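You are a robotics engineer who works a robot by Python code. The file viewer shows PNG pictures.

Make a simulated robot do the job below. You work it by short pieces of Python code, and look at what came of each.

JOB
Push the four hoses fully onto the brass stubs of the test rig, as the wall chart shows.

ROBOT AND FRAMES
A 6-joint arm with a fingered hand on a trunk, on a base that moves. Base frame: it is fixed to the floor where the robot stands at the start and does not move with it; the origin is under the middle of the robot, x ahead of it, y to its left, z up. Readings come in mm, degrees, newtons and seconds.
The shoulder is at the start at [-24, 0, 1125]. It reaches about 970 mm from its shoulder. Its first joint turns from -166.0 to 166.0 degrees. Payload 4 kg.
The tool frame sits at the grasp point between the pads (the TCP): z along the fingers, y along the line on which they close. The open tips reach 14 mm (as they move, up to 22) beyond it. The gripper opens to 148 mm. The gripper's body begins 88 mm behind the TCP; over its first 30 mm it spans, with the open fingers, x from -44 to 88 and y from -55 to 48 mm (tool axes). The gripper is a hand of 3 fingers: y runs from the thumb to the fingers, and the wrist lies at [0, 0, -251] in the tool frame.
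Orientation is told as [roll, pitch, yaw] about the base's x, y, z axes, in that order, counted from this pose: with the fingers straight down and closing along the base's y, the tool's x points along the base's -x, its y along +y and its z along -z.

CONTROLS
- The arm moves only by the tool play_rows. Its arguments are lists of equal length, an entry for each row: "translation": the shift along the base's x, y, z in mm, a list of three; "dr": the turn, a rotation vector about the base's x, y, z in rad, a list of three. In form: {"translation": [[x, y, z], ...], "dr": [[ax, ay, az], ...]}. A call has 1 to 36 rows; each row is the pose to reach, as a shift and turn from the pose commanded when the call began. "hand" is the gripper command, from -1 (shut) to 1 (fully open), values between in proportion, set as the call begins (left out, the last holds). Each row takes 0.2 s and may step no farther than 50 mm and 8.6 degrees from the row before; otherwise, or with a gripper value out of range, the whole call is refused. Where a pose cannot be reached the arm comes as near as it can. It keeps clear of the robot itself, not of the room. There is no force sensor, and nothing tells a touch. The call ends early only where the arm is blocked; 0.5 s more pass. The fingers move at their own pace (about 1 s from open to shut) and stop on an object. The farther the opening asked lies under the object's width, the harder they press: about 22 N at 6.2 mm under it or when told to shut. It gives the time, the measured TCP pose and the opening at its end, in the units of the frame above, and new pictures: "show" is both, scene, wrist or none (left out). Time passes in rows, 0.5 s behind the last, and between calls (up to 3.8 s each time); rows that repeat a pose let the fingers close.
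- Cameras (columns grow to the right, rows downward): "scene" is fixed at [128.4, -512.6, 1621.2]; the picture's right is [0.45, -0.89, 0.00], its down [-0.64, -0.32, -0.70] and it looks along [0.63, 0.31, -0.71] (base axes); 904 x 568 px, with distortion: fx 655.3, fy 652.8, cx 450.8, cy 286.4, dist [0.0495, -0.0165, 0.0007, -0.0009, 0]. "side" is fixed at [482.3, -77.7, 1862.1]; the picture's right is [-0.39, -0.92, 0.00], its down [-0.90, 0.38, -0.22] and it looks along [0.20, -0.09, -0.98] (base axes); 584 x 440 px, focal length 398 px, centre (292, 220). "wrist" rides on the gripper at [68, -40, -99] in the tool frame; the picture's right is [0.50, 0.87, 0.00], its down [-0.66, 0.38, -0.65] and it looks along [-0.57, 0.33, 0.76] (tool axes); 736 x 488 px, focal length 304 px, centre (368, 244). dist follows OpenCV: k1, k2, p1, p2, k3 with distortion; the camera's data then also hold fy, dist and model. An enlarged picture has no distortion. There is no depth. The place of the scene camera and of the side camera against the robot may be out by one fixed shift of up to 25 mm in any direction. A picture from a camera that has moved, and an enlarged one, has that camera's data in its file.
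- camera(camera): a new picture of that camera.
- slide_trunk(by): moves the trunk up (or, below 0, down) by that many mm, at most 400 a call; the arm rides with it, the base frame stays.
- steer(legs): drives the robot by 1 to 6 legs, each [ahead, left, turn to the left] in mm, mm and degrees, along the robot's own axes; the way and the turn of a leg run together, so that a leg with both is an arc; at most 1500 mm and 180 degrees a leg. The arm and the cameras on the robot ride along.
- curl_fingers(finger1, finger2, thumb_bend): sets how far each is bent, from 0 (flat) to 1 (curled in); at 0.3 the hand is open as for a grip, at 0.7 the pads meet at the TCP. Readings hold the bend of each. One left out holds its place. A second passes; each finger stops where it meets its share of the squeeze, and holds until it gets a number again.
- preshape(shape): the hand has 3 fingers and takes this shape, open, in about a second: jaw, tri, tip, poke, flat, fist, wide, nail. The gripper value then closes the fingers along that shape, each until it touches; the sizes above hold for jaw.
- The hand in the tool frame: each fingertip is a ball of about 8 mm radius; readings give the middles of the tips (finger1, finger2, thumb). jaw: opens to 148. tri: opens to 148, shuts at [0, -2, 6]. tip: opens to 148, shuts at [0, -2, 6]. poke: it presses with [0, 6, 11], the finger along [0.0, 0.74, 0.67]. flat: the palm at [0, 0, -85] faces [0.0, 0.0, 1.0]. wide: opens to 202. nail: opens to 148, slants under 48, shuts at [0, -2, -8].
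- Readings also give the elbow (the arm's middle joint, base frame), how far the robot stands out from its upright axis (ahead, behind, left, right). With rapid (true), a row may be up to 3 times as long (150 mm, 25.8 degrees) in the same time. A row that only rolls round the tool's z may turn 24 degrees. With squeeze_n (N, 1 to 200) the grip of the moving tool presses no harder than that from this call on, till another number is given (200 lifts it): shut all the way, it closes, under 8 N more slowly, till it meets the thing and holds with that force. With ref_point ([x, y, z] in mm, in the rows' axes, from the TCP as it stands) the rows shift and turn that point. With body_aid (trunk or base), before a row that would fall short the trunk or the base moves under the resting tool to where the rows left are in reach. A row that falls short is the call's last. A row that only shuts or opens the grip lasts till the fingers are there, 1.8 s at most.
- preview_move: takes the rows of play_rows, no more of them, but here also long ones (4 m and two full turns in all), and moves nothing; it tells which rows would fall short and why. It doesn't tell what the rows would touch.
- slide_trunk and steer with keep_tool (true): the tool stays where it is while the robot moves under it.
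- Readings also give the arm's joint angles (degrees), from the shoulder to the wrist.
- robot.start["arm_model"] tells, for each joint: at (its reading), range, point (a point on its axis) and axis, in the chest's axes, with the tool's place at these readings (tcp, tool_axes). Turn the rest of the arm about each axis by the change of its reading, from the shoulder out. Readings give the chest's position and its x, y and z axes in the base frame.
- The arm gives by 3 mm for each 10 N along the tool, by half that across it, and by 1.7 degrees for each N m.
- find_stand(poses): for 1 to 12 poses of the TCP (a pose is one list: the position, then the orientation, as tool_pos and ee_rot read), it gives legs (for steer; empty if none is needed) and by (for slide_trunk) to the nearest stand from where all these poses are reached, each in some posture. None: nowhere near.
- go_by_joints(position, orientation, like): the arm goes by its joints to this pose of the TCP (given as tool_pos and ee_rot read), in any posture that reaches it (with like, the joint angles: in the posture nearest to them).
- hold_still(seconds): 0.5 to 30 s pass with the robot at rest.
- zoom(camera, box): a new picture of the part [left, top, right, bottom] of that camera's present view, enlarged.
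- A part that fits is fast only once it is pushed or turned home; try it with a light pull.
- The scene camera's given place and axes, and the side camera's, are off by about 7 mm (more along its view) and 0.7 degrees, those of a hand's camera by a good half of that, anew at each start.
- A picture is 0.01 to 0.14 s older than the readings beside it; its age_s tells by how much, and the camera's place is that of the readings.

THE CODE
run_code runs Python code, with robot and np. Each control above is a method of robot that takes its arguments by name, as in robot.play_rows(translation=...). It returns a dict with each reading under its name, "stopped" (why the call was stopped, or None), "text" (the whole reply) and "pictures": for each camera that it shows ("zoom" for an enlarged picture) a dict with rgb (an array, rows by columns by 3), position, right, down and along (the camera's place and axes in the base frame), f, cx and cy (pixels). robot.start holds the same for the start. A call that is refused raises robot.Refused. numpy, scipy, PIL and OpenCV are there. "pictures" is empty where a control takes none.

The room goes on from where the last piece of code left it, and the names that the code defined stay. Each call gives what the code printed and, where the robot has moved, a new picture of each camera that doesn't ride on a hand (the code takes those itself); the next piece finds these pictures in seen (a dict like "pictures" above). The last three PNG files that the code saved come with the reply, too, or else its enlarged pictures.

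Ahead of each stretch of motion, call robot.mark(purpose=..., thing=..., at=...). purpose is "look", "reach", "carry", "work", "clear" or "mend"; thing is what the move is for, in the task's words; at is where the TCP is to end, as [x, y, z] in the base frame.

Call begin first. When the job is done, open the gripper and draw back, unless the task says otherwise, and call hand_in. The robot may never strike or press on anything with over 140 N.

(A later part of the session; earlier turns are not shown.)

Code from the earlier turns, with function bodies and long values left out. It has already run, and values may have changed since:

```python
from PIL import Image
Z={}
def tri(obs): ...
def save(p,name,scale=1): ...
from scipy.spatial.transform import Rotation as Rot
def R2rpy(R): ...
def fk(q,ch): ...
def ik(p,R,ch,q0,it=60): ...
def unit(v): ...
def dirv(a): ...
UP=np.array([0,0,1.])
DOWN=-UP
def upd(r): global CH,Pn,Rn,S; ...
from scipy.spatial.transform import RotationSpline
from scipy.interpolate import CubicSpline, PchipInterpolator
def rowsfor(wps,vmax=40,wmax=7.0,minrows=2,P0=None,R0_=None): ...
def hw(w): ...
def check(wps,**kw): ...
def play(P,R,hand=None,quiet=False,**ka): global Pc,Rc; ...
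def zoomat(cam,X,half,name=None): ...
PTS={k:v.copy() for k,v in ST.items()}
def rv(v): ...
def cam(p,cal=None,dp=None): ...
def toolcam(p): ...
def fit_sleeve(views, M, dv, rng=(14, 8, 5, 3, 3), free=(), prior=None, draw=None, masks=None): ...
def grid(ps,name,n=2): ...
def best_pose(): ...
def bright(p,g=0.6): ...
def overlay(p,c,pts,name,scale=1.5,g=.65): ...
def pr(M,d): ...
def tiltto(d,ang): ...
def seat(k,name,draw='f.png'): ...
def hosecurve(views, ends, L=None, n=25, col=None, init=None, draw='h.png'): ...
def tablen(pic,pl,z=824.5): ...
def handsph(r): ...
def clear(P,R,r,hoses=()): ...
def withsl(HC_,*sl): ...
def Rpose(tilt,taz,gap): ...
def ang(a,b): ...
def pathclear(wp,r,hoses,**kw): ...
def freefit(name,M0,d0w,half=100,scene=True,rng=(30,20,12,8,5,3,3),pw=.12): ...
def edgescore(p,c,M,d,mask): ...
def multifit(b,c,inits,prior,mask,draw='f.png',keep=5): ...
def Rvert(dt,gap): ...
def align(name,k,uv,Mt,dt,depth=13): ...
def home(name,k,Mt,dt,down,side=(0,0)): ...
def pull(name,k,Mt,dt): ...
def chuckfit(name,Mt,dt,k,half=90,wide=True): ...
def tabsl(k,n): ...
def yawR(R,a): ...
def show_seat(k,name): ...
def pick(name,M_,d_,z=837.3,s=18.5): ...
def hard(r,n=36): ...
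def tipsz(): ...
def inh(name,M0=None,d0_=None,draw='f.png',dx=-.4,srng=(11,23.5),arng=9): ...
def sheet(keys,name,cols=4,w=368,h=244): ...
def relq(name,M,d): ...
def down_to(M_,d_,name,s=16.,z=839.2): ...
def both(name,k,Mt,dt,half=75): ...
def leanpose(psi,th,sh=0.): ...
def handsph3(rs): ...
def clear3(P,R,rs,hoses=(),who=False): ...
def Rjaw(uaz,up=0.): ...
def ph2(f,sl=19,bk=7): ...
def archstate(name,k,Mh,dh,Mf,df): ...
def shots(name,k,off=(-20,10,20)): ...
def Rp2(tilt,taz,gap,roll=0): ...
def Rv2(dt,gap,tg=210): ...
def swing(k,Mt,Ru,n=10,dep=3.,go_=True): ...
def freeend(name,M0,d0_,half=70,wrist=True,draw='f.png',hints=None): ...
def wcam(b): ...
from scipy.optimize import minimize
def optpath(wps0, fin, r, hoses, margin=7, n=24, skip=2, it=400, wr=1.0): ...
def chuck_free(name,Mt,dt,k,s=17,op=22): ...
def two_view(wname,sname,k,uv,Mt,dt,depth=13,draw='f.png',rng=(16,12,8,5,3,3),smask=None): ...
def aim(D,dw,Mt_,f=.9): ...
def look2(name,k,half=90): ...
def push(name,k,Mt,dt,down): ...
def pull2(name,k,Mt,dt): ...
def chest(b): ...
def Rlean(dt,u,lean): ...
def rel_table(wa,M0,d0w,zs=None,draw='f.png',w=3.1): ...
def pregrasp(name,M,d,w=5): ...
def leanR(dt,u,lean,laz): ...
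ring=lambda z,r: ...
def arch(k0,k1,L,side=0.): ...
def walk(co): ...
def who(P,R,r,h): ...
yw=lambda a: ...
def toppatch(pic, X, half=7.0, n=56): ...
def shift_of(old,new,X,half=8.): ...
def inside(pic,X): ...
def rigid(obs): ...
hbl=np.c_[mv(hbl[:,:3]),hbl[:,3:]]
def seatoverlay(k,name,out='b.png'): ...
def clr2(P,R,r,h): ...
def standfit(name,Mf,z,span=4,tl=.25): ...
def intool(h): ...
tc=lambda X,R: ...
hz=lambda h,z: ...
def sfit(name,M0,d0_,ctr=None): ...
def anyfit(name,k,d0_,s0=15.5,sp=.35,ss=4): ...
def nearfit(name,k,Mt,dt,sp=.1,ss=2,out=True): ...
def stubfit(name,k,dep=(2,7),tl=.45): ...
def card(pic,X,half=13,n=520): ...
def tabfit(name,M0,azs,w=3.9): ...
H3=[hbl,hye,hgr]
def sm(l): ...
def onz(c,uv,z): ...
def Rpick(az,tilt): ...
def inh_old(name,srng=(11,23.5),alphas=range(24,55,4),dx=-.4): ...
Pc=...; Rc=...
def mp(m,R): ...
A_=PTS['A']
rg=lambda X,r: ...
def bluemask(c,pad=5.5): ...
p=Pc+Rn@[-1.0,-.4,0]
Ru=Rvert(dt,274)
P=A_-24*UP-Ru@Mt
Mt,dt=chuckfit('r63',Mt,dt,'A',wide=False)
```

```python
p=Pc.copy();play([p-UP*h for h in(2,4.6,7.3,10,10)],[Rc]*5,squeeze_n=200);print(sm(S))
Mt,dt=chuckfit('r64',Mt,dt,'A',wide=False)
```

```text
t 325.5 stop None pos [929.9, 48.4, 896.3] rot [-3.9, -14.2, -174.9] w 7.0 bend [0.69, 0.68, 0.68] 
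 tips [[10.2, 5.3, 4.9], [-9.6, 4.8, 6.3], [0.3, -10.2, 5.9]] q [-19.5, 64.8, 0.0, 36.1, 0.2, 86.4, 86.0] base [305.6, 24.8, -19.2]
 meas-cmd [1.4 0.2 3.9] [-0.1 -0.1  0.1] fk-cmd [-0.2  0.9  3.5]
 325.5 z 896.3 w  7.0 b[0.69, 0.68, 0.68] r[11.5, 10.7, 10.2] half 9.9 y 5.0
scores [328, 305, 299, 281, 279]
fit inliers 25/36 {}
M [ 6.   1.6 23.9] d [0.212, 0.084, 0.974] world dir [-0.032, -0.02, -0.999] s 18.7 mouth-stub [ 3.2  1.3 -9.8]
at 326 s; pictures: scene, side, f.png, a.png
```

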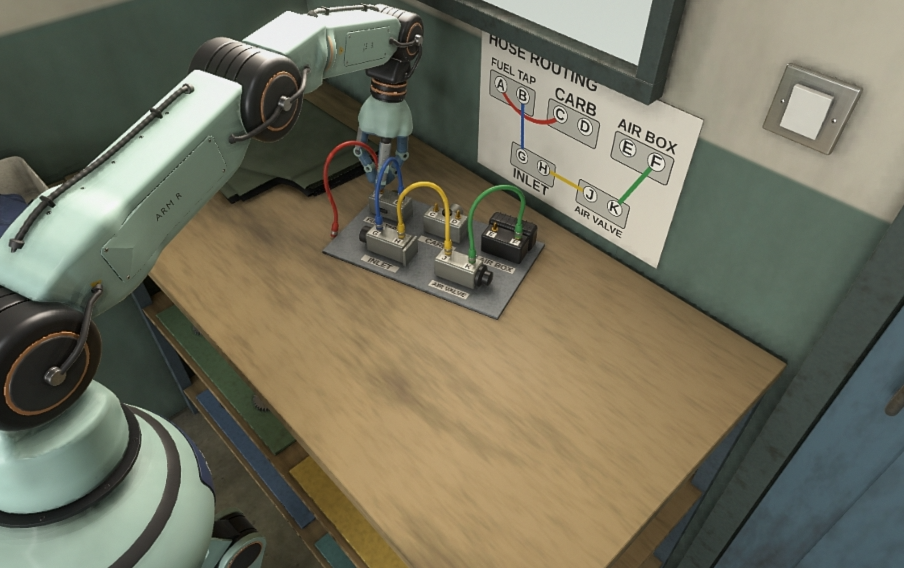

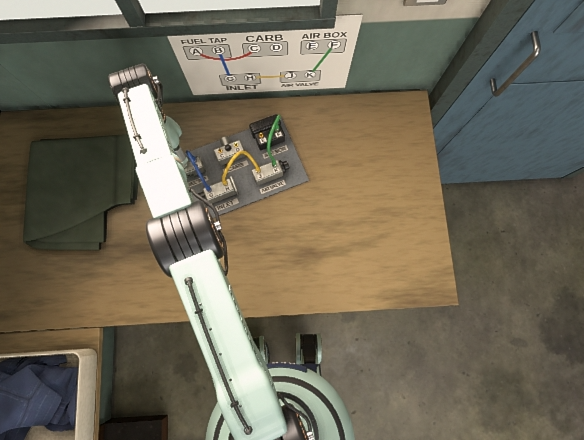

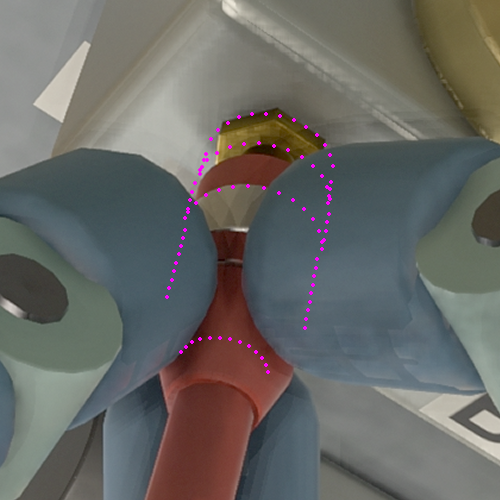

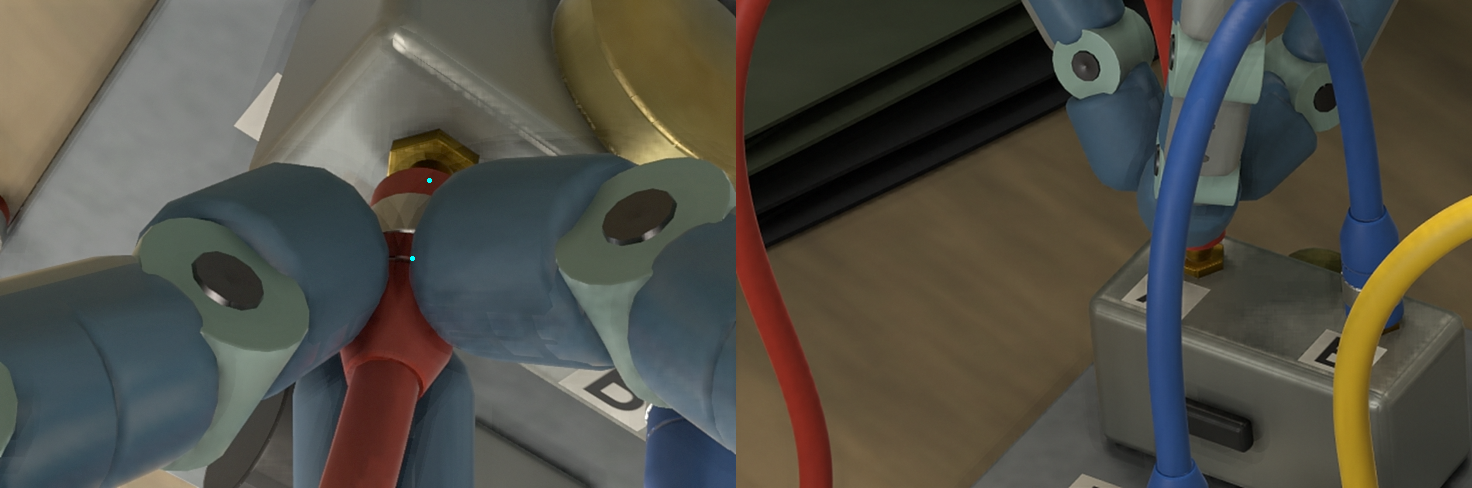

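```python
p=Pc.copy();play([p-UP*h for h in(2.6,5.2,7.8,10.4,13,13)],[Rc]*6);print(sm(S),best_pose()-Pc)
b=zoomat('wrist',Pn+Rn@[0,0,14],70,'wr65');save(bright(b,.75),'a.png');seatoverlay('A','s_r65')
```

```text
t 326.8 stop None pos [929.6, 48.6, 888.9] rot [-3.9, -13.8, -174.8] w 7.0 bend [0.7, 0.68, 0.68] 
 tips [[8.7, 5.0, 3.8], [-10.6, 5.1, 6.4], [-0.1, -10.1, 5.2]] q [-19.5, 65.1, 0.0, 36.6, 0.3, 85.4, 85.8] base [305.6, 24.8, -19.2]
 meas-cmd [1.1 0.4 9.5] [-0.1 -0.5  0.2] fk-cmd [ 0.5  0.7 10.3]
 326.8 z 888.9 w  7.0 b[0.7, 0.68, 0.68] r[10.0, 11.8, 10.1] half 9.6 y 5.0 [0.8 0.5 9.9]
at 327 s; pictures: scene, side, a.png, b.png
```

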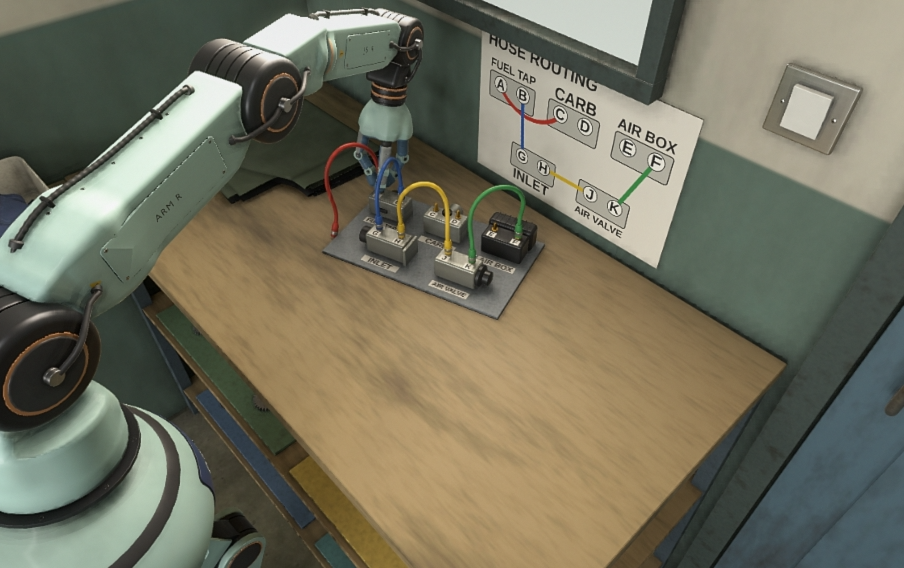

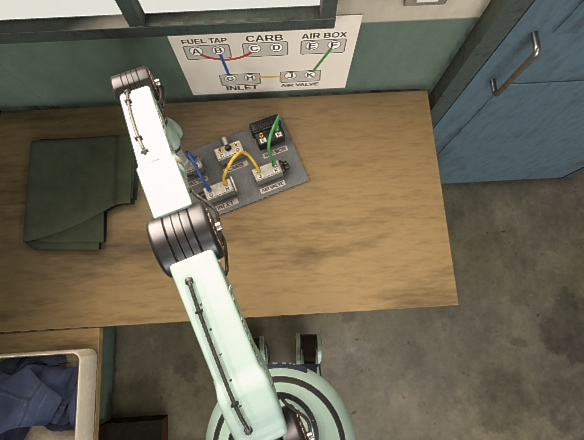

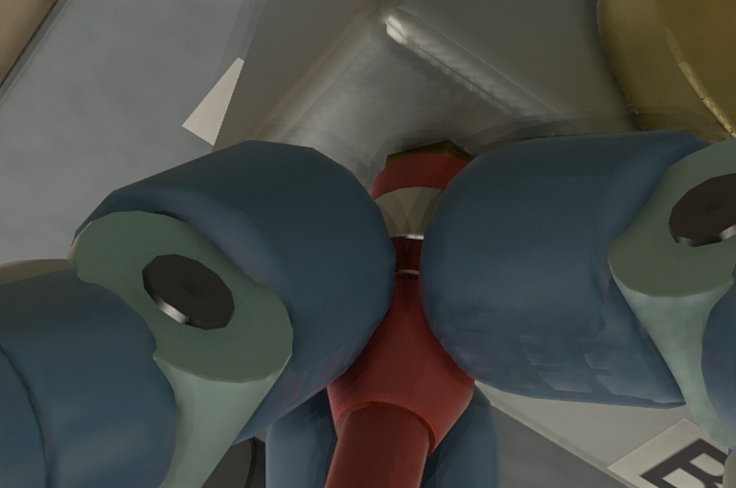

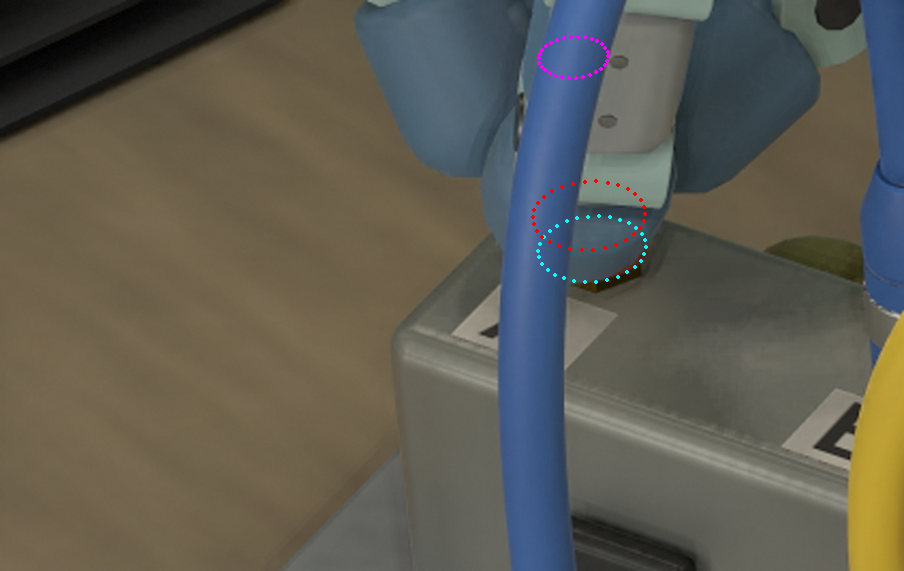

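```python
q=zoomat('scene',A_-12*UP,12,'s_r65z');c=cam(q);M0=A_-12.6*UP+[.2,-.4,0]
t_=np.radians(np.arange(0,360,12));overlay(q,c,[(M0+np.c_[6.15*np.cos(t_),6.15*np.sin(t_),0*t_],'cyan')],'b.png',1,.5)
b=zoomat('wrist',A_-10*UP,30,'wr65z');save(bright(b,.5),'a.png')
```

```text
at 327 s; pictures: b.png, a.png
```

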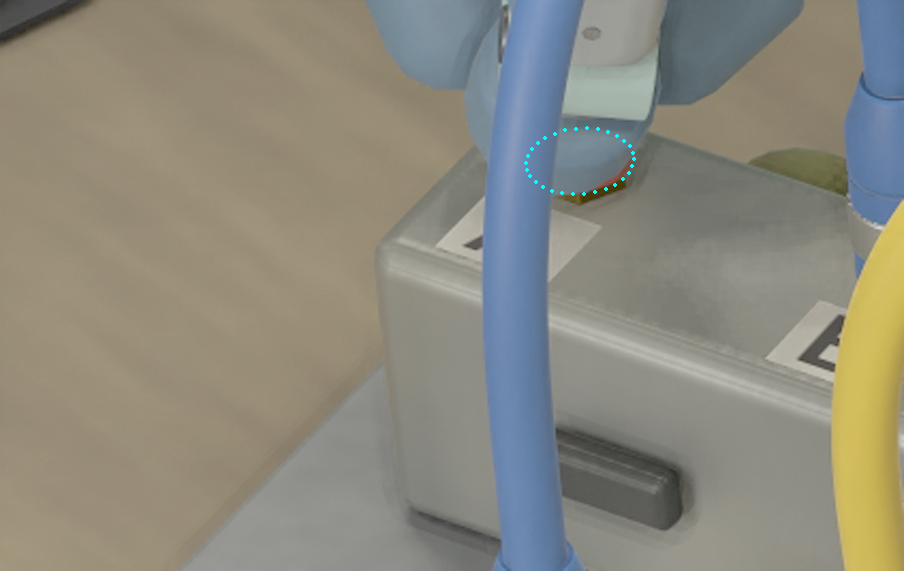

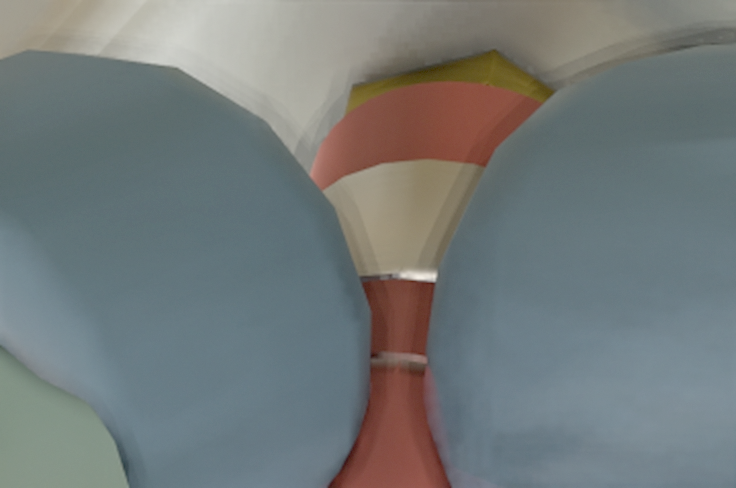

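```python
p=Pc.copy();play([p+UP*h for h in(4,8,11,12.8,12.8)],[Rc]*5);print(sm(S),best_pose()-Pc)
b=zoomat('wrist',A_-10*UP,30,'wr66z');grid([bright(b,.5),bright(Z['wr65z'],.5)],'a.png')
X=A_+[-60,35,10]
q=zoomat('scene',X,105,'s_r66');d=zoomat('side',X,85,'d_r66');save(q,'b.png');save(d,'c.png')
```

```text
t 328.3 stop None pos [928.0, 49.4, 892.0] rot [-3.8, -14.1, -174.9] w 6.5 bend [0.69, 0.68, 0.68] 
 tips [[10.0, 5.1, 4.5], [-10.6, 5.1, 6.4], [0.0, -10.1, 5.9]] q [-19.4, 65.0, 0.0, 36.4, 0.3, 86.0, 85.9] base [305.6, 24.8, -19.2]
 meas-cmd [-0.5  1.2 -0.2] [-0.2 -0.2  0.2] fk-cmd [ 0.9 -0.5 -0.8]
 328.3 z 892.0 w  6.5 b[0.69, 0.68, 0.68] r[11.2, 11.8, 10.1] half 10.3 y 5.1 [ 0.2  0.3 -0.5]
at 328 s; pictures: scene, side, a.png, b.png, c.png
```

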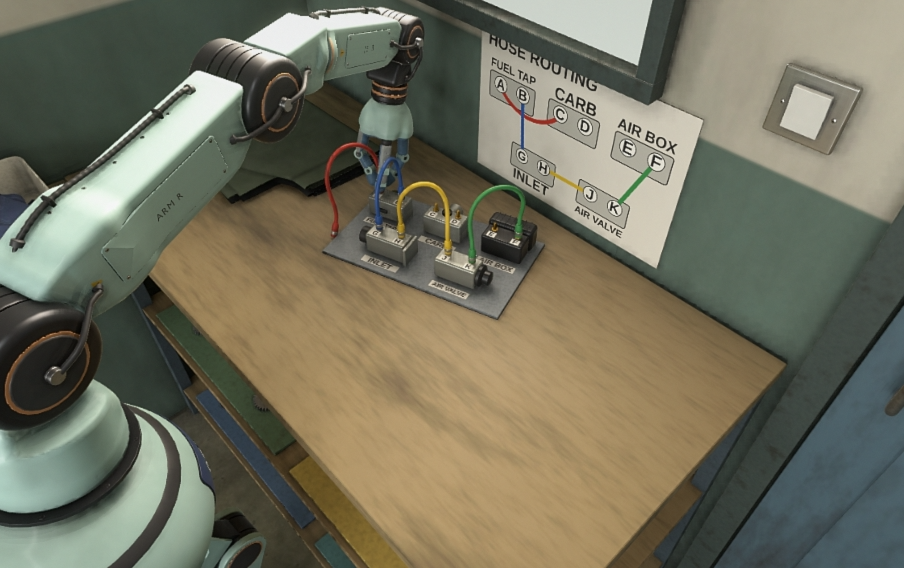

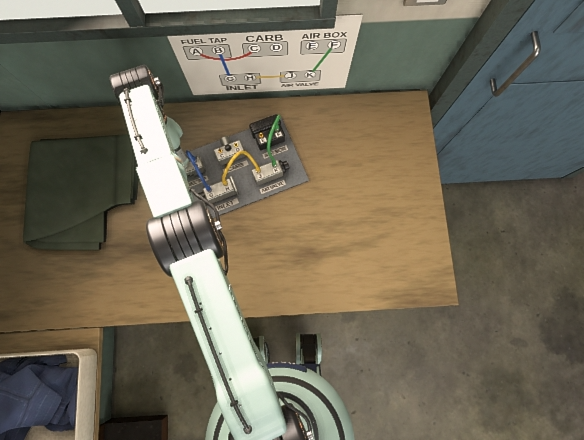

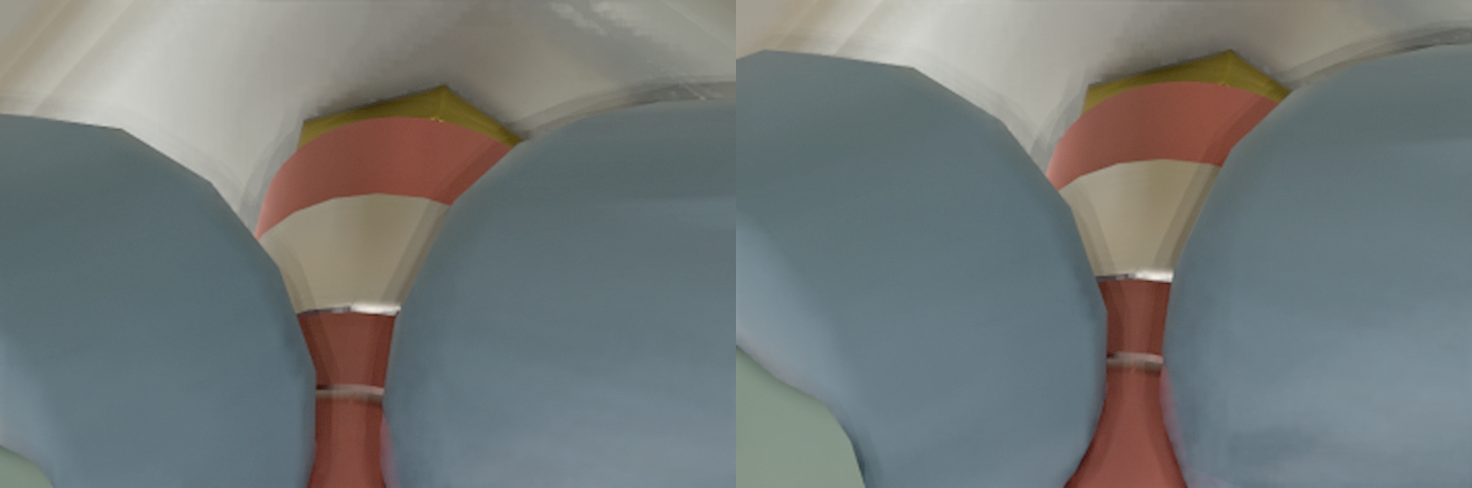

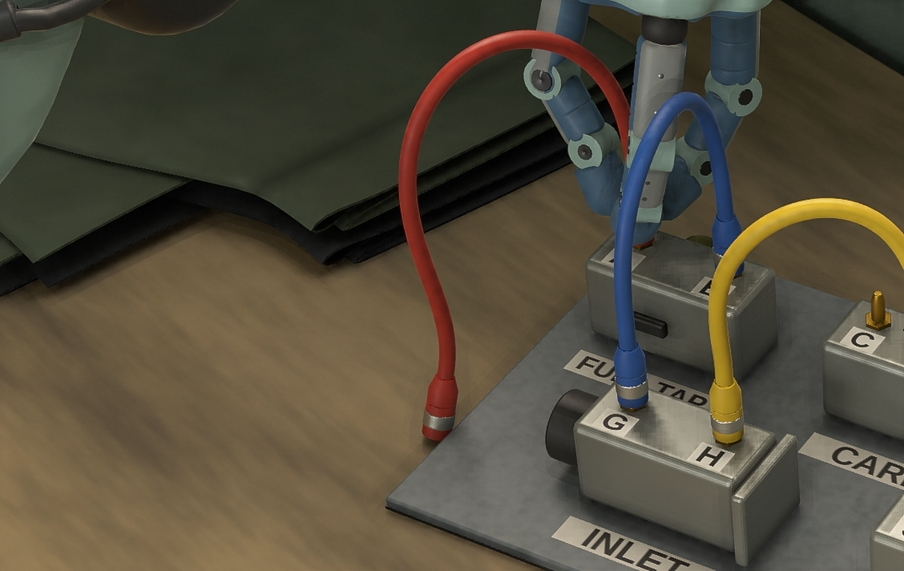

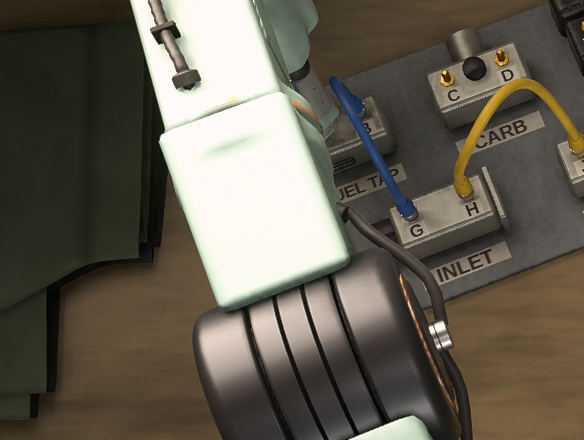

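```python
w=robot.camera(camera='wrist')['pictures']['wrist'];Image.fromarray(bright(w,.75)['rgb']).save('c.png')
X=np.array([829,86,834.]);qs=zoomat('scene',X,36,'s_r67');ws=zoomat('wrist',X,50,'wr67')
def wcam(w,P_=None):
    cw=dict(toolcam(w));P_=best_pose() if P_ is None else P_;cw['position']=P_+Rn@cw['position']
    for a_ in('right','down','along'):cw[a_]=Rn@cw[a_]
    return cw
save(qs,'a.png');save(bright(ws,.75),'b.png')
```

```text
at 328 s; pictures: c.png, a.png, b.png
```

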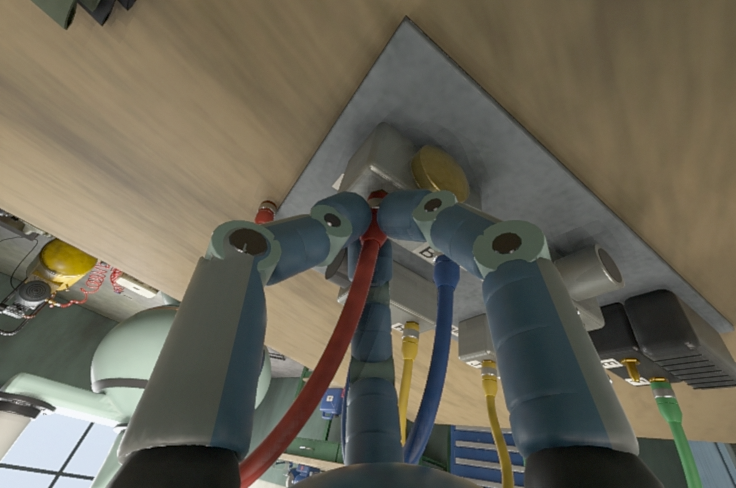

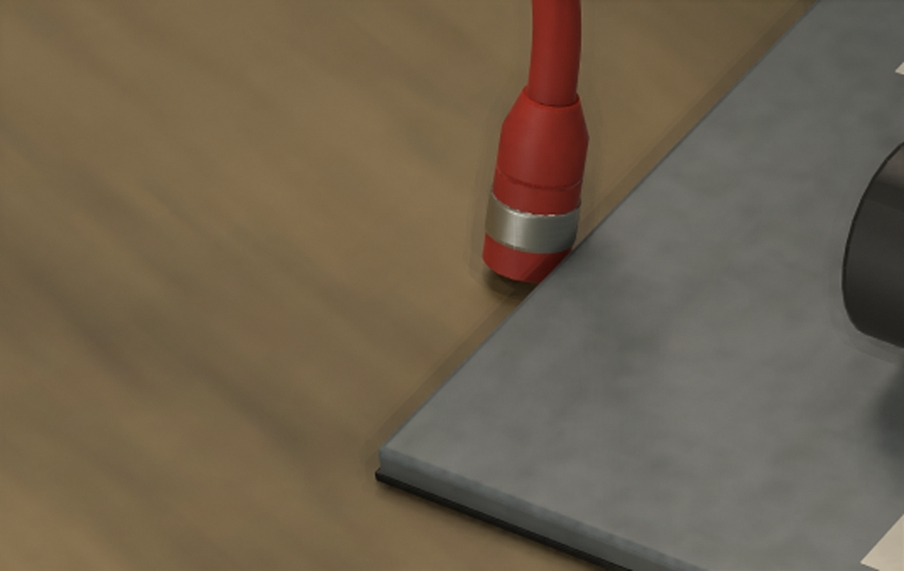

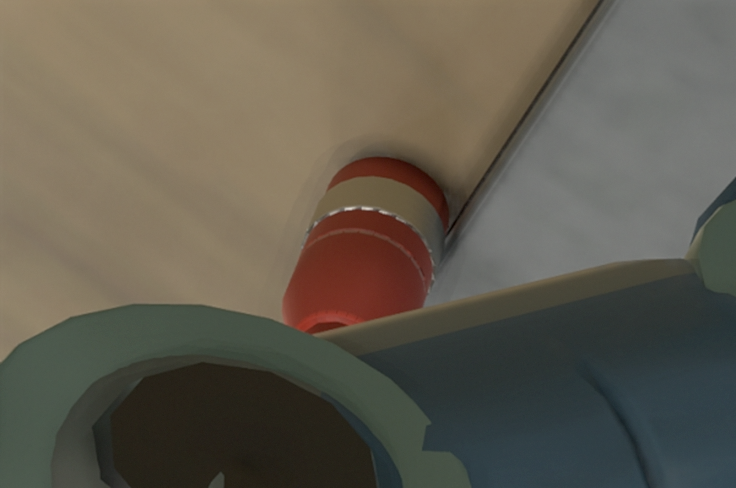

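```python
cws=wcam(ws);cqs=cam(qs)
tf,e2=tri([(cqs,(553,96)),(cws,(328,340))]);mf,e1=tri([(cqs,(526,258)),(cws,(388,205))]);print(mf,e1,tf,e2)
mk=lambda uv:uv[:,1]>335-(uv[:,0]-310)*.2
Mf,df=fit_sleeve([(qs,cqs),(bright(ws),cws)],mf,mf-tf,rng=(20,14,8,5,3,3),masks=[None,mk],draw='f.png');print(Mf,df.round(3).tolist(),ang(df,DOWN),np.degrees(np.arctan2(-df[1],-df[0])))
Mh=A_-12.6*UP;dh=DOWN;th=Mh-27*dh;tf=Mf-27*df;o_=unit((tf-th)*[1,1,0])
init=np.array([th-dh*10,th-dh*50,th+o_*25+UP*95,th+o_*80+UP*100,th+o_*105+UP*40,tf-df*45,tf-df*10])
w['cam']='wrist';w['tips']=ws['tips'];cwf=wcam(w);q=Z['s_r66']
hh=hosecurve([(cam(q),[(624,140),(618,100),(595,68),(563,46),(525,39),(485,50),(445,80),(418,122),(408,175),(413,230),(430,280),(445,330),(447,365)]),(cwf,[(366,265),(353,305),(337,345),(315,387),(290,423),(255,463)])],(th,dh,tf,df),L=288,init=init);print(np.c_[(hh-A_).round(0),np.degrees(np.arctan2(*(hh-A_).T[[1,0]]))%360][::2])
```

```text
[824.2  88.1 822.8] [0.0, 0.0] [833.3  86.7 847.1] [0.6, 0.6]
fit inliers 131/163 {}
[823.6  88.  822.8] [-0.33, 0.082, -0.941] 19.854724489404163 -14.032677895993407
len 288 cost 3.0
[[  0.    0.   14.    0. ]
 [ -0.    1.   31.  103.4]
 [ -2.    2.   52.  122.8]
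 [ -7.    6.   72.  143. ]
 [-18.   10.   89.  150.7]
 [-32.   16.  100.  153.5]
 [-48.   23.  106.  154.6]
 [-65.   30.  104.  155.3]
 [-79.   35.   96.  156. ]
 [-90.   38.   81.  156.9]
 [-97.   39.   63.  158.1]
 [-99.   37.   43.  159.6]
 [-98.   34.   21.  160.6]
 [-94.   34.   -0.  160. ]
 [-92.   36.  -20.  158.4]]
at 328 s; pictures: f.png
```

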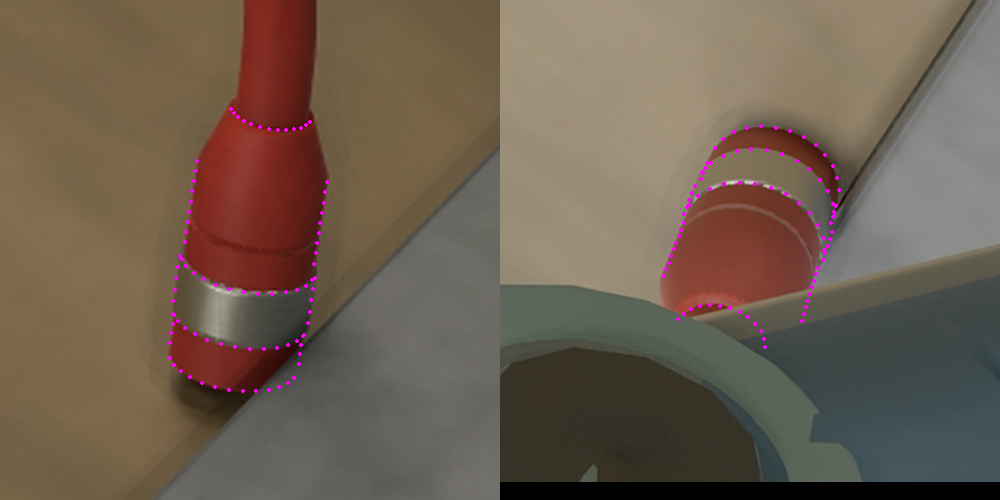

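```python
hR=withsl(PchipInterpolator(np.arange(len(hh)),hh)(np.linspace(0,len(hh)-1,60)),(Mh,dh),(Mf,df))
res=[]
for tilt in range(10,40,2):
    for taz in range(20,170,10):
        z=Rpose(tilt,taz,0)[:,2];al=ang(z,df)
        if al>36:continue
        for gap in range(230,350,8):
            R=Rpose(tilt,taz,gap);P=tc(Mf-19*df,R);c=clr2(P,R,13,hR[:-4]);c0=clear(P,R,19,[hbl])
            res.append((round(al),tilt,taz,gap,np.round(c,1).tolist(),np.round(c0,1).tolist()))
for lim in(16,20,23,26,29,32,36):
    b=sorted([x for x in res if x[0]<=lim],key=lambda x:-min(x[4][0]+2,x[4][1],x[4][2],x[5][0]))[:3];print(lim,b)
```

```text
16 [(16, 28, 20, 230, [4.5, 5.2, 28.9], [3.7, 50.6]), (16, 28, 20, 342, [3.9, 5.2, 79.0], [2.7, 42.2]), (16, 28, 20, 334, [3.7, 5.2, 83.7], [2.4, 39.5])]
20 [(18, 26, 30, 238, [4.0, 5.3, 42.4], [4.0, 56.6]), (16, 28, 20, 230, [4.5, 5.2, 28.9], [3.7, 50.6]), (20, 24, 40, 326, [2.6, 3.6, 89.1], [3.7, 43.6])]
23 [(18, 26, 30, 238, [4.0, 5.3, 42.4], [4.0, 56.6]), (21, 26, 40, 246, [3.6, 5.4, 57.4], [3.9, 62.3]), (16, 28, 20, 230, [4.5, 5.2, 28.9], [3.7, 50.6])]
26 [(24, 26, 50, 262, [2.3, 5.6, 82.5], [4.3, 68.8]), (18, 26, 30, 238, [4.0, 5.3, 42.4], [4.0, 56.6]), (21, 26, 40, 246, [3.6, 5.4, 57.4], [3.9, 62.3])]
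29 [(24, 26, 50, 262, [2.3, 5.6, 82.5], [4.3, 68.8]), (28, 26, 60, 270, [3.3, 5.5, 96.7], [4.2, 75.3]), (18, 26, 30, 238, [4.0, 5.3, 42.4], [4.0, 56.6])]
32 [(24, 26, 50, 262, [2.3, 5.6, 82.5], [4.3, 68.8]), (28, 26, 60, 270, [3.3, 5.5, 96.7], [4.2, 75.3]), (18, 26, 30, 238, [4.0, 5.3, 42.4], [4.0, 56.6])]
36 [(24, 26, 50, 262, [2.3, 5.6, 82.5], [4.3, 68.8]), (28, 26, 60, 270, [3.3, 5.5, 96.7], [4.2, 75.3]), (18, 26, 30, 238, [4.0, 5.3, 42.4], [4.0, 56.6])]
at 328 s; pictures: none, as the robot has not moved
```

```python
C_=PTS['C']
for tilt,taz,gap in((26,40,246),(26,50,262),(26,60,270),(22,50,258),(20,60,268),(18,70,275)):
    R=Rpose(tilt,taz,gap);dt_=R.T@df;Mt_=np.array([0,.4,6])+19*dt_;P=tc(Mf-19*df,R)
    print((tilt,taz,gap),'skew %.0f'%ang(dt_,[0,0,1]),dt_.round(2).tolist(),np.round(clr2(P,R,13,hR[:-4]),1),ik(P,R,CH,[-25,50,0,70,-20,70,100])[0].round(0))
    for g in(40,60,80,95,110,125):
        Rv=Rvert(dt_,g);Pv=C_-12.6*UP-Rv@Mt_;qq,e=ik(Pv,Rv,CH,[0,55,0,60,15,65,-120]);z=-Rv[:,2]
        cl=np.min([clear(Pv+UP*h,Rv,12,H3) for h in(0,15,30)],0)
        print('    g',g,'az %.0f'%(np.degrees(np.arctan2(z[1],z[0]))%360),cl.round(0),qq.round(0)[[0,1,3,4,5,6]],round(e,1))
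```

```text
(26, 40, 246) skew 21 [-0.13, -0.34, 0.93] [ 3.6  5.4 57.4] [-30.  57.   0.  66. -16.  75. 131.]
    g 40 az 243 [ -1.  29. -11.  53.] [ -2.  48.  73.  27.  51. -75.] 0.1
    g 60 az 263 [-1. 36. -4. 54.] [ -2.  53.  61.  23.  64. -90.] 0.0
    g 80 az 283 [-0. 46.  5. 31.] [  -3.   60.   48.   19.   76. -104.] 0.1
    g 95 az 298 [-0. 51. 22. 21.] [  -4.   65.   36.   15.   86. -114.] 0.0
    g 110 az 313 [-3. 44. 37. 22.] [  -6.   76.   15.   11.  100. -125.] 0.1
    g 125 az 328 [-12.  36.  36.  30.] [  -7.   67.   33.    6.   92. -139.] 11.2
(26, 50, 262) skew 24 [-0.09, -0.4, 0.91] [ 2.3  5.6 82.5] [-32.  56.   0.  69. -20.  71. 119.]
    g 40 az 234 [-2. 29. -7. 46.] [ -1.  46.  78.  33.  46. -82.] 0.1
    g 60 az 254 [-2. 38.  4. 43.] [ -1.  51.  66.  29.  59. -95.] 0.0
    g 80 az 274 [-1. 48.  6. 24.] [  -1.   58.   52.   23.   73. -108.] 0.1
    g 95 az 289 [-1. 53. 22. 13.] [  -2.   65.   38.   19.   85. -117.] 0.0
    g 110 az 304 [-7. 46. 34. 15.] [  -4.   79.    9.   16.  103. -125.] 1.6
    g 125 az 319 [-20.  39.  35.  23.] [  -6.   78.   11.   10.  105. -139.] 26.5
(26, 60, 270) skew 28 [-0.1, -0.45, 0.89] [ 3.3  5.5 96.7] [-33.  54.   0.  73. -24.  68. 115.]
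    g 40 az 234 [-2. 32. -3. 38.] [  0.  46.  79.  38.  45. -87.] 0.1
    g 60 az 254 [-2. 41.  6. 34.] [  1.  52.  66.  32.  60. -99.] 0.0
    g 80 az 274 [-1. 50.  8. 19.] [  -0.   60.   50.   26.   76. -110.] 0.1
    g 95 az 289 [-1. 53. 25.  9.] [  -2.   68.   33.   22.   89. -118.] 0.0
    g 110 az 304 [-17.  47.  34.  12.] [  -3.   72.   25.   17.   97. -128.] 20.4
    g 125 az 319 [-32.  40.  36.  21.] [  -5.   78.   11.   12.  107. -139.] 36.8
(22, 50, 258) skew 22 [-0.16, -0.34, 0.93] [ 3.4 -1.9 72.3] [-31.  53.   0.  74. -19.  66. 123.]
    g 40 az 247 [ -1.  31. -12.  50.] [ -2.  49.  71.  27.  54. -75.] 0.1
    g 60 az 267 [-1. 37. -4. 54.] [ -2.  55.  59.  23.  67. -89.] 0.0
    g 80 az 287 [-0. 47.  7. 30.] [  -3.   62.   44.   18.   80. -103.] 0.1
    g 95 az 302 [-0. 51. 25. 22.] [  -4.   68.   30.   14.   90. -113.] 0.1
    g 110 az 317 [-9. 44. 38. 24.] [  -6.   75.   17.   10.  100. -125.] 36.7
    g 125 az 332 [-16.  35.  37.  32.] [  -8.   82.    2.    5.  110. -137.] 21.8
(20, 60, 268) skew 24 [-0.17, -0.36, 0.92] [ 3.2 -5.7 84.3] [-31.  50.   0.  79. -21.  60. 116.]
    g 40 az 247 [ -2.  32. -10.  45.] [ -1.  49.  71.  29.  54. -78.] 0.0
    g 60 az 267 [-1. 39. -3. 49.] [ -1.  55.  58.  25.  68. -91.] 0.0
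    g 80 az 287 [-0. 48.  9. 27.] [  -2.   63.   42.   19.   82. -104.] 0.0
    g 95 az 302 [-2. 52. 27. 20.] [  -4.   72.   23.   15.   95. -113.] 0.0
    g 110 az 317 [-16.  44.  39.  23.] [  -6.   82.    2.   11.  109. -124.] 17.7
    g 125 az 332 [-23.  36.  38.  33.] [  -7.   78.   11.    6.  107. -138.] 33.8
(18, 70, 275) skew 25 [-0.19, -0.38, 0.91] [ 3.  -9.2 80.5] [-31.  48.   0.  83. -23.  55. 112.]
    g 40 az 249 [-2. 34. -9. 41.] [ -0.  50.  70.  31.  56. -79.] 0.0
    g 60 az 269 [-1. 41. -2. 46.] [ -1.  57.  56.  25.  70. -91.] 0.0
    g 80 az 289 [-1. 49. 11. 25.] [  -2.   65.   37.   20.   86. -103.] 0.0
    g 95 az 304 [-9. 52. 30. 20.] [  -4.   73.   20.   16.   98. -113.] 3.6
    g 110 az 319 [-23.  44.  40.  24.] [  -6.   78.   11.   11.  106. -125.] 30.2
    g 125 az 334 [-30.  36.  40.  34.] [  -8.   78.   11.    5.  108. -138.] 39.8
at 328 s; pictures: none, as the robot has not moved
```

```python
Rg=Rpose(26,45,254);Pg=tc(Mf-20*df,Rg);Ppre=Pg+38*dirv(68)+[0,0,14]
w0=[(A_+[8,0,32],Rpose(10,350,274)),(A_+[30,22,45],Rpose(4,30,270)),(A_+[-5,75,30],Rpose(16,60,262))]
wp=optpath(w0,[(Ppre,Rg)],21,[hR,hbl],margin=8,n=36,skip=3)
print([((w[0]-A_).round(0).tolist(),R2rpy(w[1]).round(0).tolist()) for w in wp])
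o=check(wp,vmax=22,wmax=6);pathclear(wp,21,[hR,hbl],vmax=9,wmax=3)
```

```text
cost 1159.3245744938486 35.90088905981762
[([27.0, -6.0, 52.0], [7.0, -16.0, -179.0]), ([80.0, 10.0, 57.0], [4.0, -8.0, -178.0]), ([-1.0, 81.0, 32.0], [15.0, -6.0, 172.0]), ([-79.0, 76.0, -20.0], [23.0, -13.0, 164.0])]
rows 18 min [-33.6  58.7   2.  -17.1  79.1  87.    0. ] max [-19.8  79.   59.6  -1.  108.3 125.3  41.4] end [-33.6  58.8  59.6 -17.   79.1 125.3   0.1] maxstep [ 2.3 10.7 24.   4.3 14.2  6.2 22.7]
[[10 14 19 26 32 37 38 35 30 26 21 19 19 23 29 37 45 55 59 57 56 57 59 61 62 61 59 57 55 53 51 48 46 44 40 35 30 24 20 18]
 [ 4  6  6  6  7  8 10 14 20 27 34 40 44 43 41 37 33 28 25 22 22 24 28 32 36 39 40 39 38 36 34 32 30 29 27 26 25 23 22 22]
 [ 4  3  4  7  7  9 12 16 22 31 40 48 53 55 56 56 57 59 62 66 71 77 83 90 95 97 96 94 92 91 91 90 89 89 88 88 89 89 89 89]]
at 328 s; pictures: none, as the robot has not moved
```

```python
def optpath2(wps0,fin,r,hoses,margin=7,n=24,skip=2,it=400,wr=1.,reach=706):
    k=len(wps0);sh=fk(np.array(S['joint angles']),CH)[2][1]
    def un(x): return [(w[0]+x[6*i:6*i+3],rv(x[6*i+3:6*i+6]/150)@w[1]) for i,w in enumerate(wps0)]+list(fin)
    def cost(x):
        wp=un(x);Ps=np.array([Pc]+[w[0] for w in wp]);Rs=[Rc]+[w[1] for w in wp]
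        seg=np.array([np.hypot(np.linalg.norm(Ps[i+1]-Ps[i]),wr*130*Rot.from_matrix(Rs[i+1]@Rs[i].T).magnitude()) for i in range(len(wp))]);c=np.r_[0,np.cumsum(seg)]
        s=np.linspace(0,c[-1],n+1)[skip:];P=PchipInterpolator(c,Ps)(s);R=RotationSpline(c,Rot.from_matrix(np.array(Rs)))(s).as_matrix()
        cl=np.array([clear(p,rr,r,hoses) for p,rr in zip(P,R)]);dd=np.linalg.norm(P-251*R[:,:,2]-sh,axis=1)
        return c[-1]*.1+(np.maximum(margin-cl,0)**2).sum()*.5+(np.maximum(dd-reach,0)**2).sum()*.2
    print('shoulder',sh,np.linalg.norm(Pc-251*Rc[:,2]-sh))
    s=minimize(cost,np.zeros(6*k),method='L-BFGS-B',options=dict(maxiter=60,maxfun=it*6,eps=.3));print('cost',cost(np.zeros(6*k)),s.fun);return un(s.x)
w0=[(A_+[8,0,45],Rpose(10,350,274)),(A_+[24,8,88],Rpose(2,30,272)),(A_+[0,62,80],Rpose(8,70,265))]
wp=optpath2(w0,[(Ppre,Rg)],21,[hR,hbl],margin=8,n=36,skip=3)
print([((w[0]-A_).round(0).tolist(),R2rpy(w[1]).round(0).tolist()) for w in wp])
o=check(wp,vmax=22,wmax=6);pathclear(wp,21,[hR,hbl],vmax=9,wmax=3)
```

```text
shoulder [ 284.    33.7 1127.7] 707.404213323523
cost 280.75085710956495 40.68335001858448
[([10.0, -3.0, 52.0], [5.0, -12.0, -178.0]), ([38.0, -5.0, 106.0], [2.0, -2.0, -176.0]), ([9.0, 71.0, 85.0], [8.0, -2.0, 175.0]), ([-79.0, 76.0, -20.0], [23.0, -13.0, 164.0])]
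rows 20 min [-33.6  50.1  37.7 -17.   73.   86.9   0. ] max [-19.8  63.8  59.6  -0.7  86.  125.3   0.1] end [-33.6  58.8  59.6 -17.   79.1 125.3   0.1] maxstep [2.7 2.5 4.3 3.4 4.  5.9 0.1]
[[ 9 11 16 23 29 35 41 50 59 68 71 71 71 72 75 79 84 90 88 87 88 89 90 91 92 90 87 84 81 77 74 70 67 64 61 57 53 50 47 44 41 35 27 21 18]
 [ 4  6  7  7  6  6  6  7  9 14 20 25 30 33 33 31 27 22 17 14 13 15 19 23 26 26 26 25 25 24 24 23 23 22 22 21 21 21 21 21 22 22 22 22 22]
 [ 4  4  4  7  9 11 13 14 18 22 28 34 39 41 42 43 45 49 53 59 66 74 81 87 91 93 93 93 92 90 88 87 86 85 85 85 84 84 84 85 85 86 88 88 89]]
at 328 s; pictures: none, as the robot has not moved
```

```python
robot.mark(purpose='reach',thing='red hose, second end',at=Pg.round(0).tolist())
P,R=rowsfor(wp,P0=Pc,R0_=Rc,vmax=22,wmax=6)
play(np.vstack([Pc,P,P[-1]]),np.concatenate([[Rc],R,R[-1:]]),hand=hw(24),squeeze_n=14);print(sm(S))
X=A_+[-60,35,10]
q=zoomat('scene',X,105,'s_r68');d=zoomat('side',X,85,'d_r68');save(q,'a.png');save(d,'b.png')
w=robot.camera(camera='wrist')['pictures']['wrist'];w['cam']='wrist';Image.fromarray(bright(w,.75)['rgb']).save('c.png')
```

```text
t 333.6 stop None pos [845.3, 122.6, 860.8] rot [22.5, -13.3, 164.0] w 24.3 bend [0.64, 0.63, 0.63] 
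 tips [[17.1, 10.7, 5.9], [-18.3, 9.7, 6.3], [0.5, -20.3, 6.3]] q [-33.6, 58.9, 0.0, 59.5, -16.9, 78.9, 125.2] base [305.6, 24.8, -19.2]
 meas-cmd [-1.  -0.8 -0.2] [ 0. -0. -0.] fk-cmd [ 0.8 -0.  -0.7]
 333.6 z 860.8 w 24.3 b[0.64, 0.63, 0.63] r[20.2, 20.7, 20.3] half 17.7 y 10.2
at 334 s; pictures: scene, side, a.png, b.png, c.png
```

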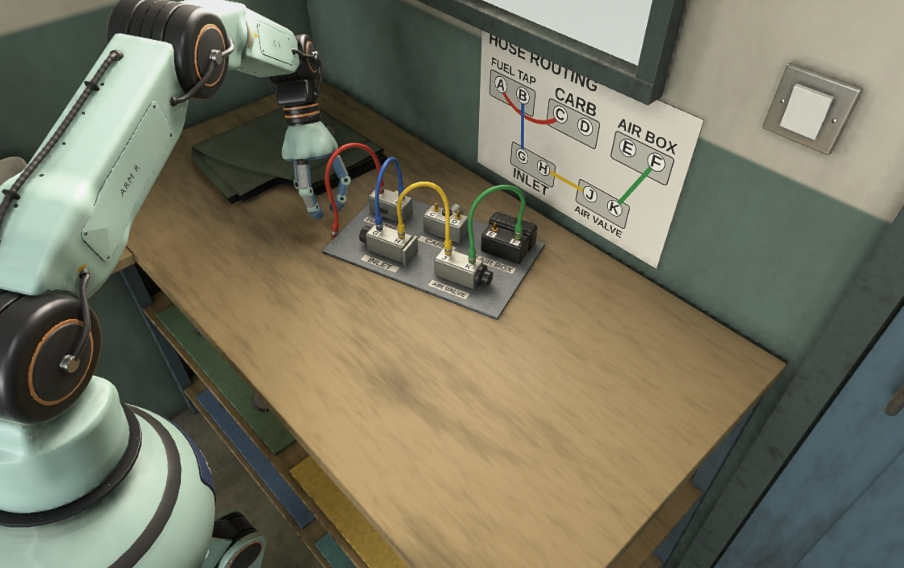

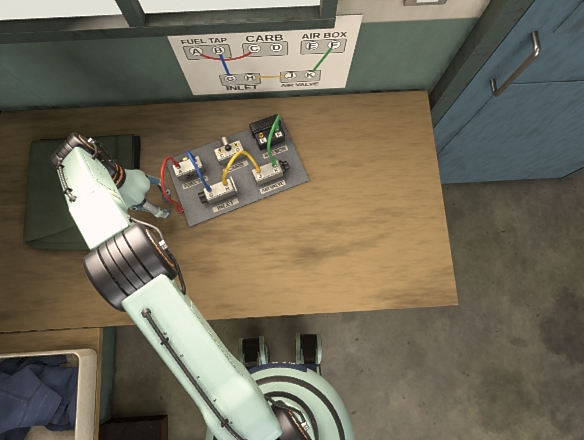

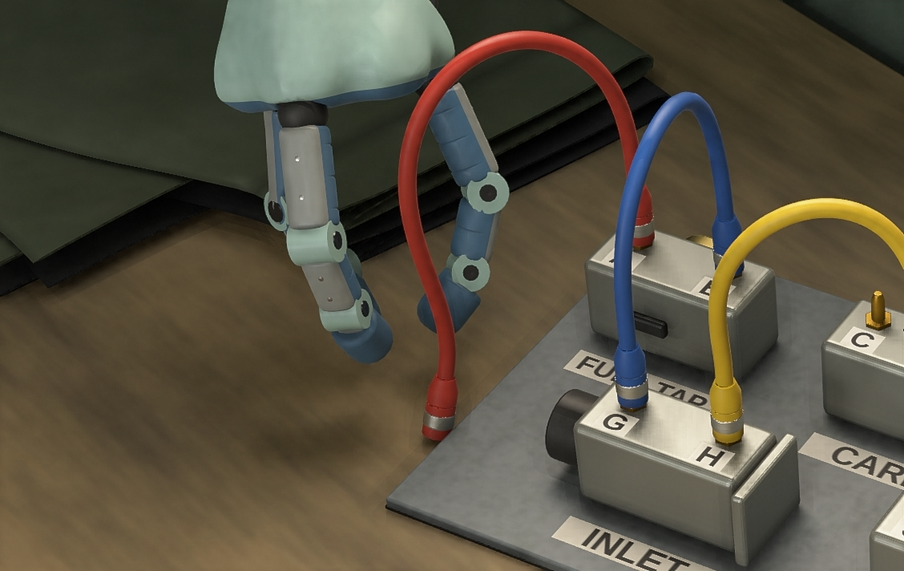

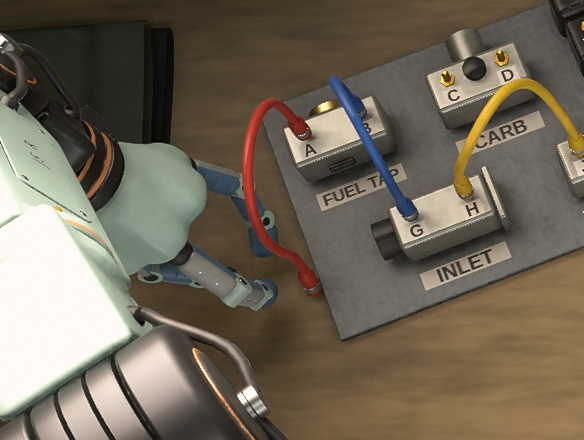

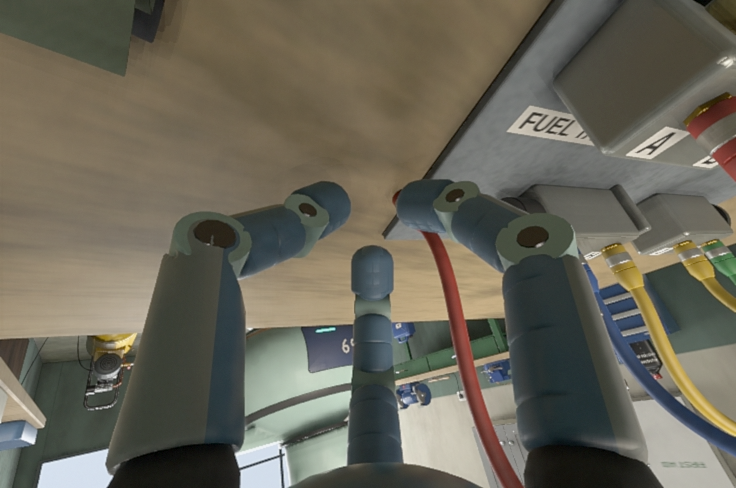

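```python
X=np.array([829,86,834.]);qs=zoomat('scene',X,36,'s_r69');ds=zoomat('side',X,36,'d_r69')
Mf,df=fit_sleeve([(qs,cam(qs)),(ds,cam(ds))],Mf,df,rng=(14,8,5,3,3),draw='f.png');print(Mf,df.round(3).tolist(),ang(df,DOWN),np.degrees(np.arctan2(-df[1],-df[0])))
tf=Mf-27*df;w['tips']=np.array(S['fingertips']);cwf=wcam(w)
hh=hosecurve([(cam(q),[(634,165),(626,135),(617,100),(595,68),(563,46),(525,39),(485,50),(445,80),(418,122),(408,175),(413,230),(430,280),(445,330),(447,365)]),(cam(d),[(287,113),(272,103),(260,114),(251,145),(249,185),(254,220),(266,241),(283,253),(297,263)]),(cwf,[(437,245),(450,285),(459,330),(470,380),(485,425),(505,465)])],(th,dh,tf,df),L=288,init=init);print(np.c_[(hh-A_).round(0),np.degrees(np.arctan2(*(hh-A_).T[[1,0]]))%360][::2])
hR=withsl(PchipInterpolator(np.arange(len(hh)),hh)(np.linspace(0,len(hh)-1,60)),(Mh,dh),(Mf,df))
for a_ in((26,45,254),(26,45,248),(28,45,250),(26,38,246)):
    R=Rpose(*a_);P=tc(Mf-20*df,R);print(a_,round(ang(R[:,2],df)),np.round(clr2(P,R,20,hR),1),np.round(clr2(P,R,12,hR[:-4]),1),np.round(clear(P,R,20),1))
seat('A','s_A1',draw='g.png');
```

```text
fit inliers 146/167 {}
[824.5  88.6 821.9] [-0.325, 0.084, -0.942] 19.61194022323898 -14.438689308012096
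len 289 cost 3.7
[[  0.    0.   14.    0. ]
 [  0.    0.   30.   44.6]
 [ -1.    1.   49.  127.2]
 [ -7.    4.   69.  151.8]
 [-18.    7.   87.  157.5]
 [-32.   13.  101.  158.5]
 [-49.   20.  107.  158. ]
 [-65.   27.  106.  157.2]
 [-79.   34.   97.  156.6]
 [-88.   39.   81.  156.1]
 [-93.   42.   61.  155.8]
 [-93.   42.   38.  155.8]
 [-91.   40.   16.  156. ]
 [-89.   39.   -5.  156.3]
 [-90.   39.  -22.  156.8]]
(26, 45, 254) 23 [ 4.   2.3 70.7] [ 2.4  2.3 70.7] [3.8]
(26, 45, 248) 23 [ 4.2  2.5 63. ] [ 2.1  2.5 63. ] [3.4]
(28, 45, 250) 24 [ 3.8  6.  67.3] [ 2.2  6.  67.3] [3.]
(26, 38, 246) 21 [ 4.5  2.3 57.3] [ 2.6  2.3 57.3] [3.7]
fit inliers 46/55 {}
A mouth-tip [  0.3  -0.5 -12.2] [0.001, -0.005, -1.0]
at 334 s; pictures: f.png, g.png
```

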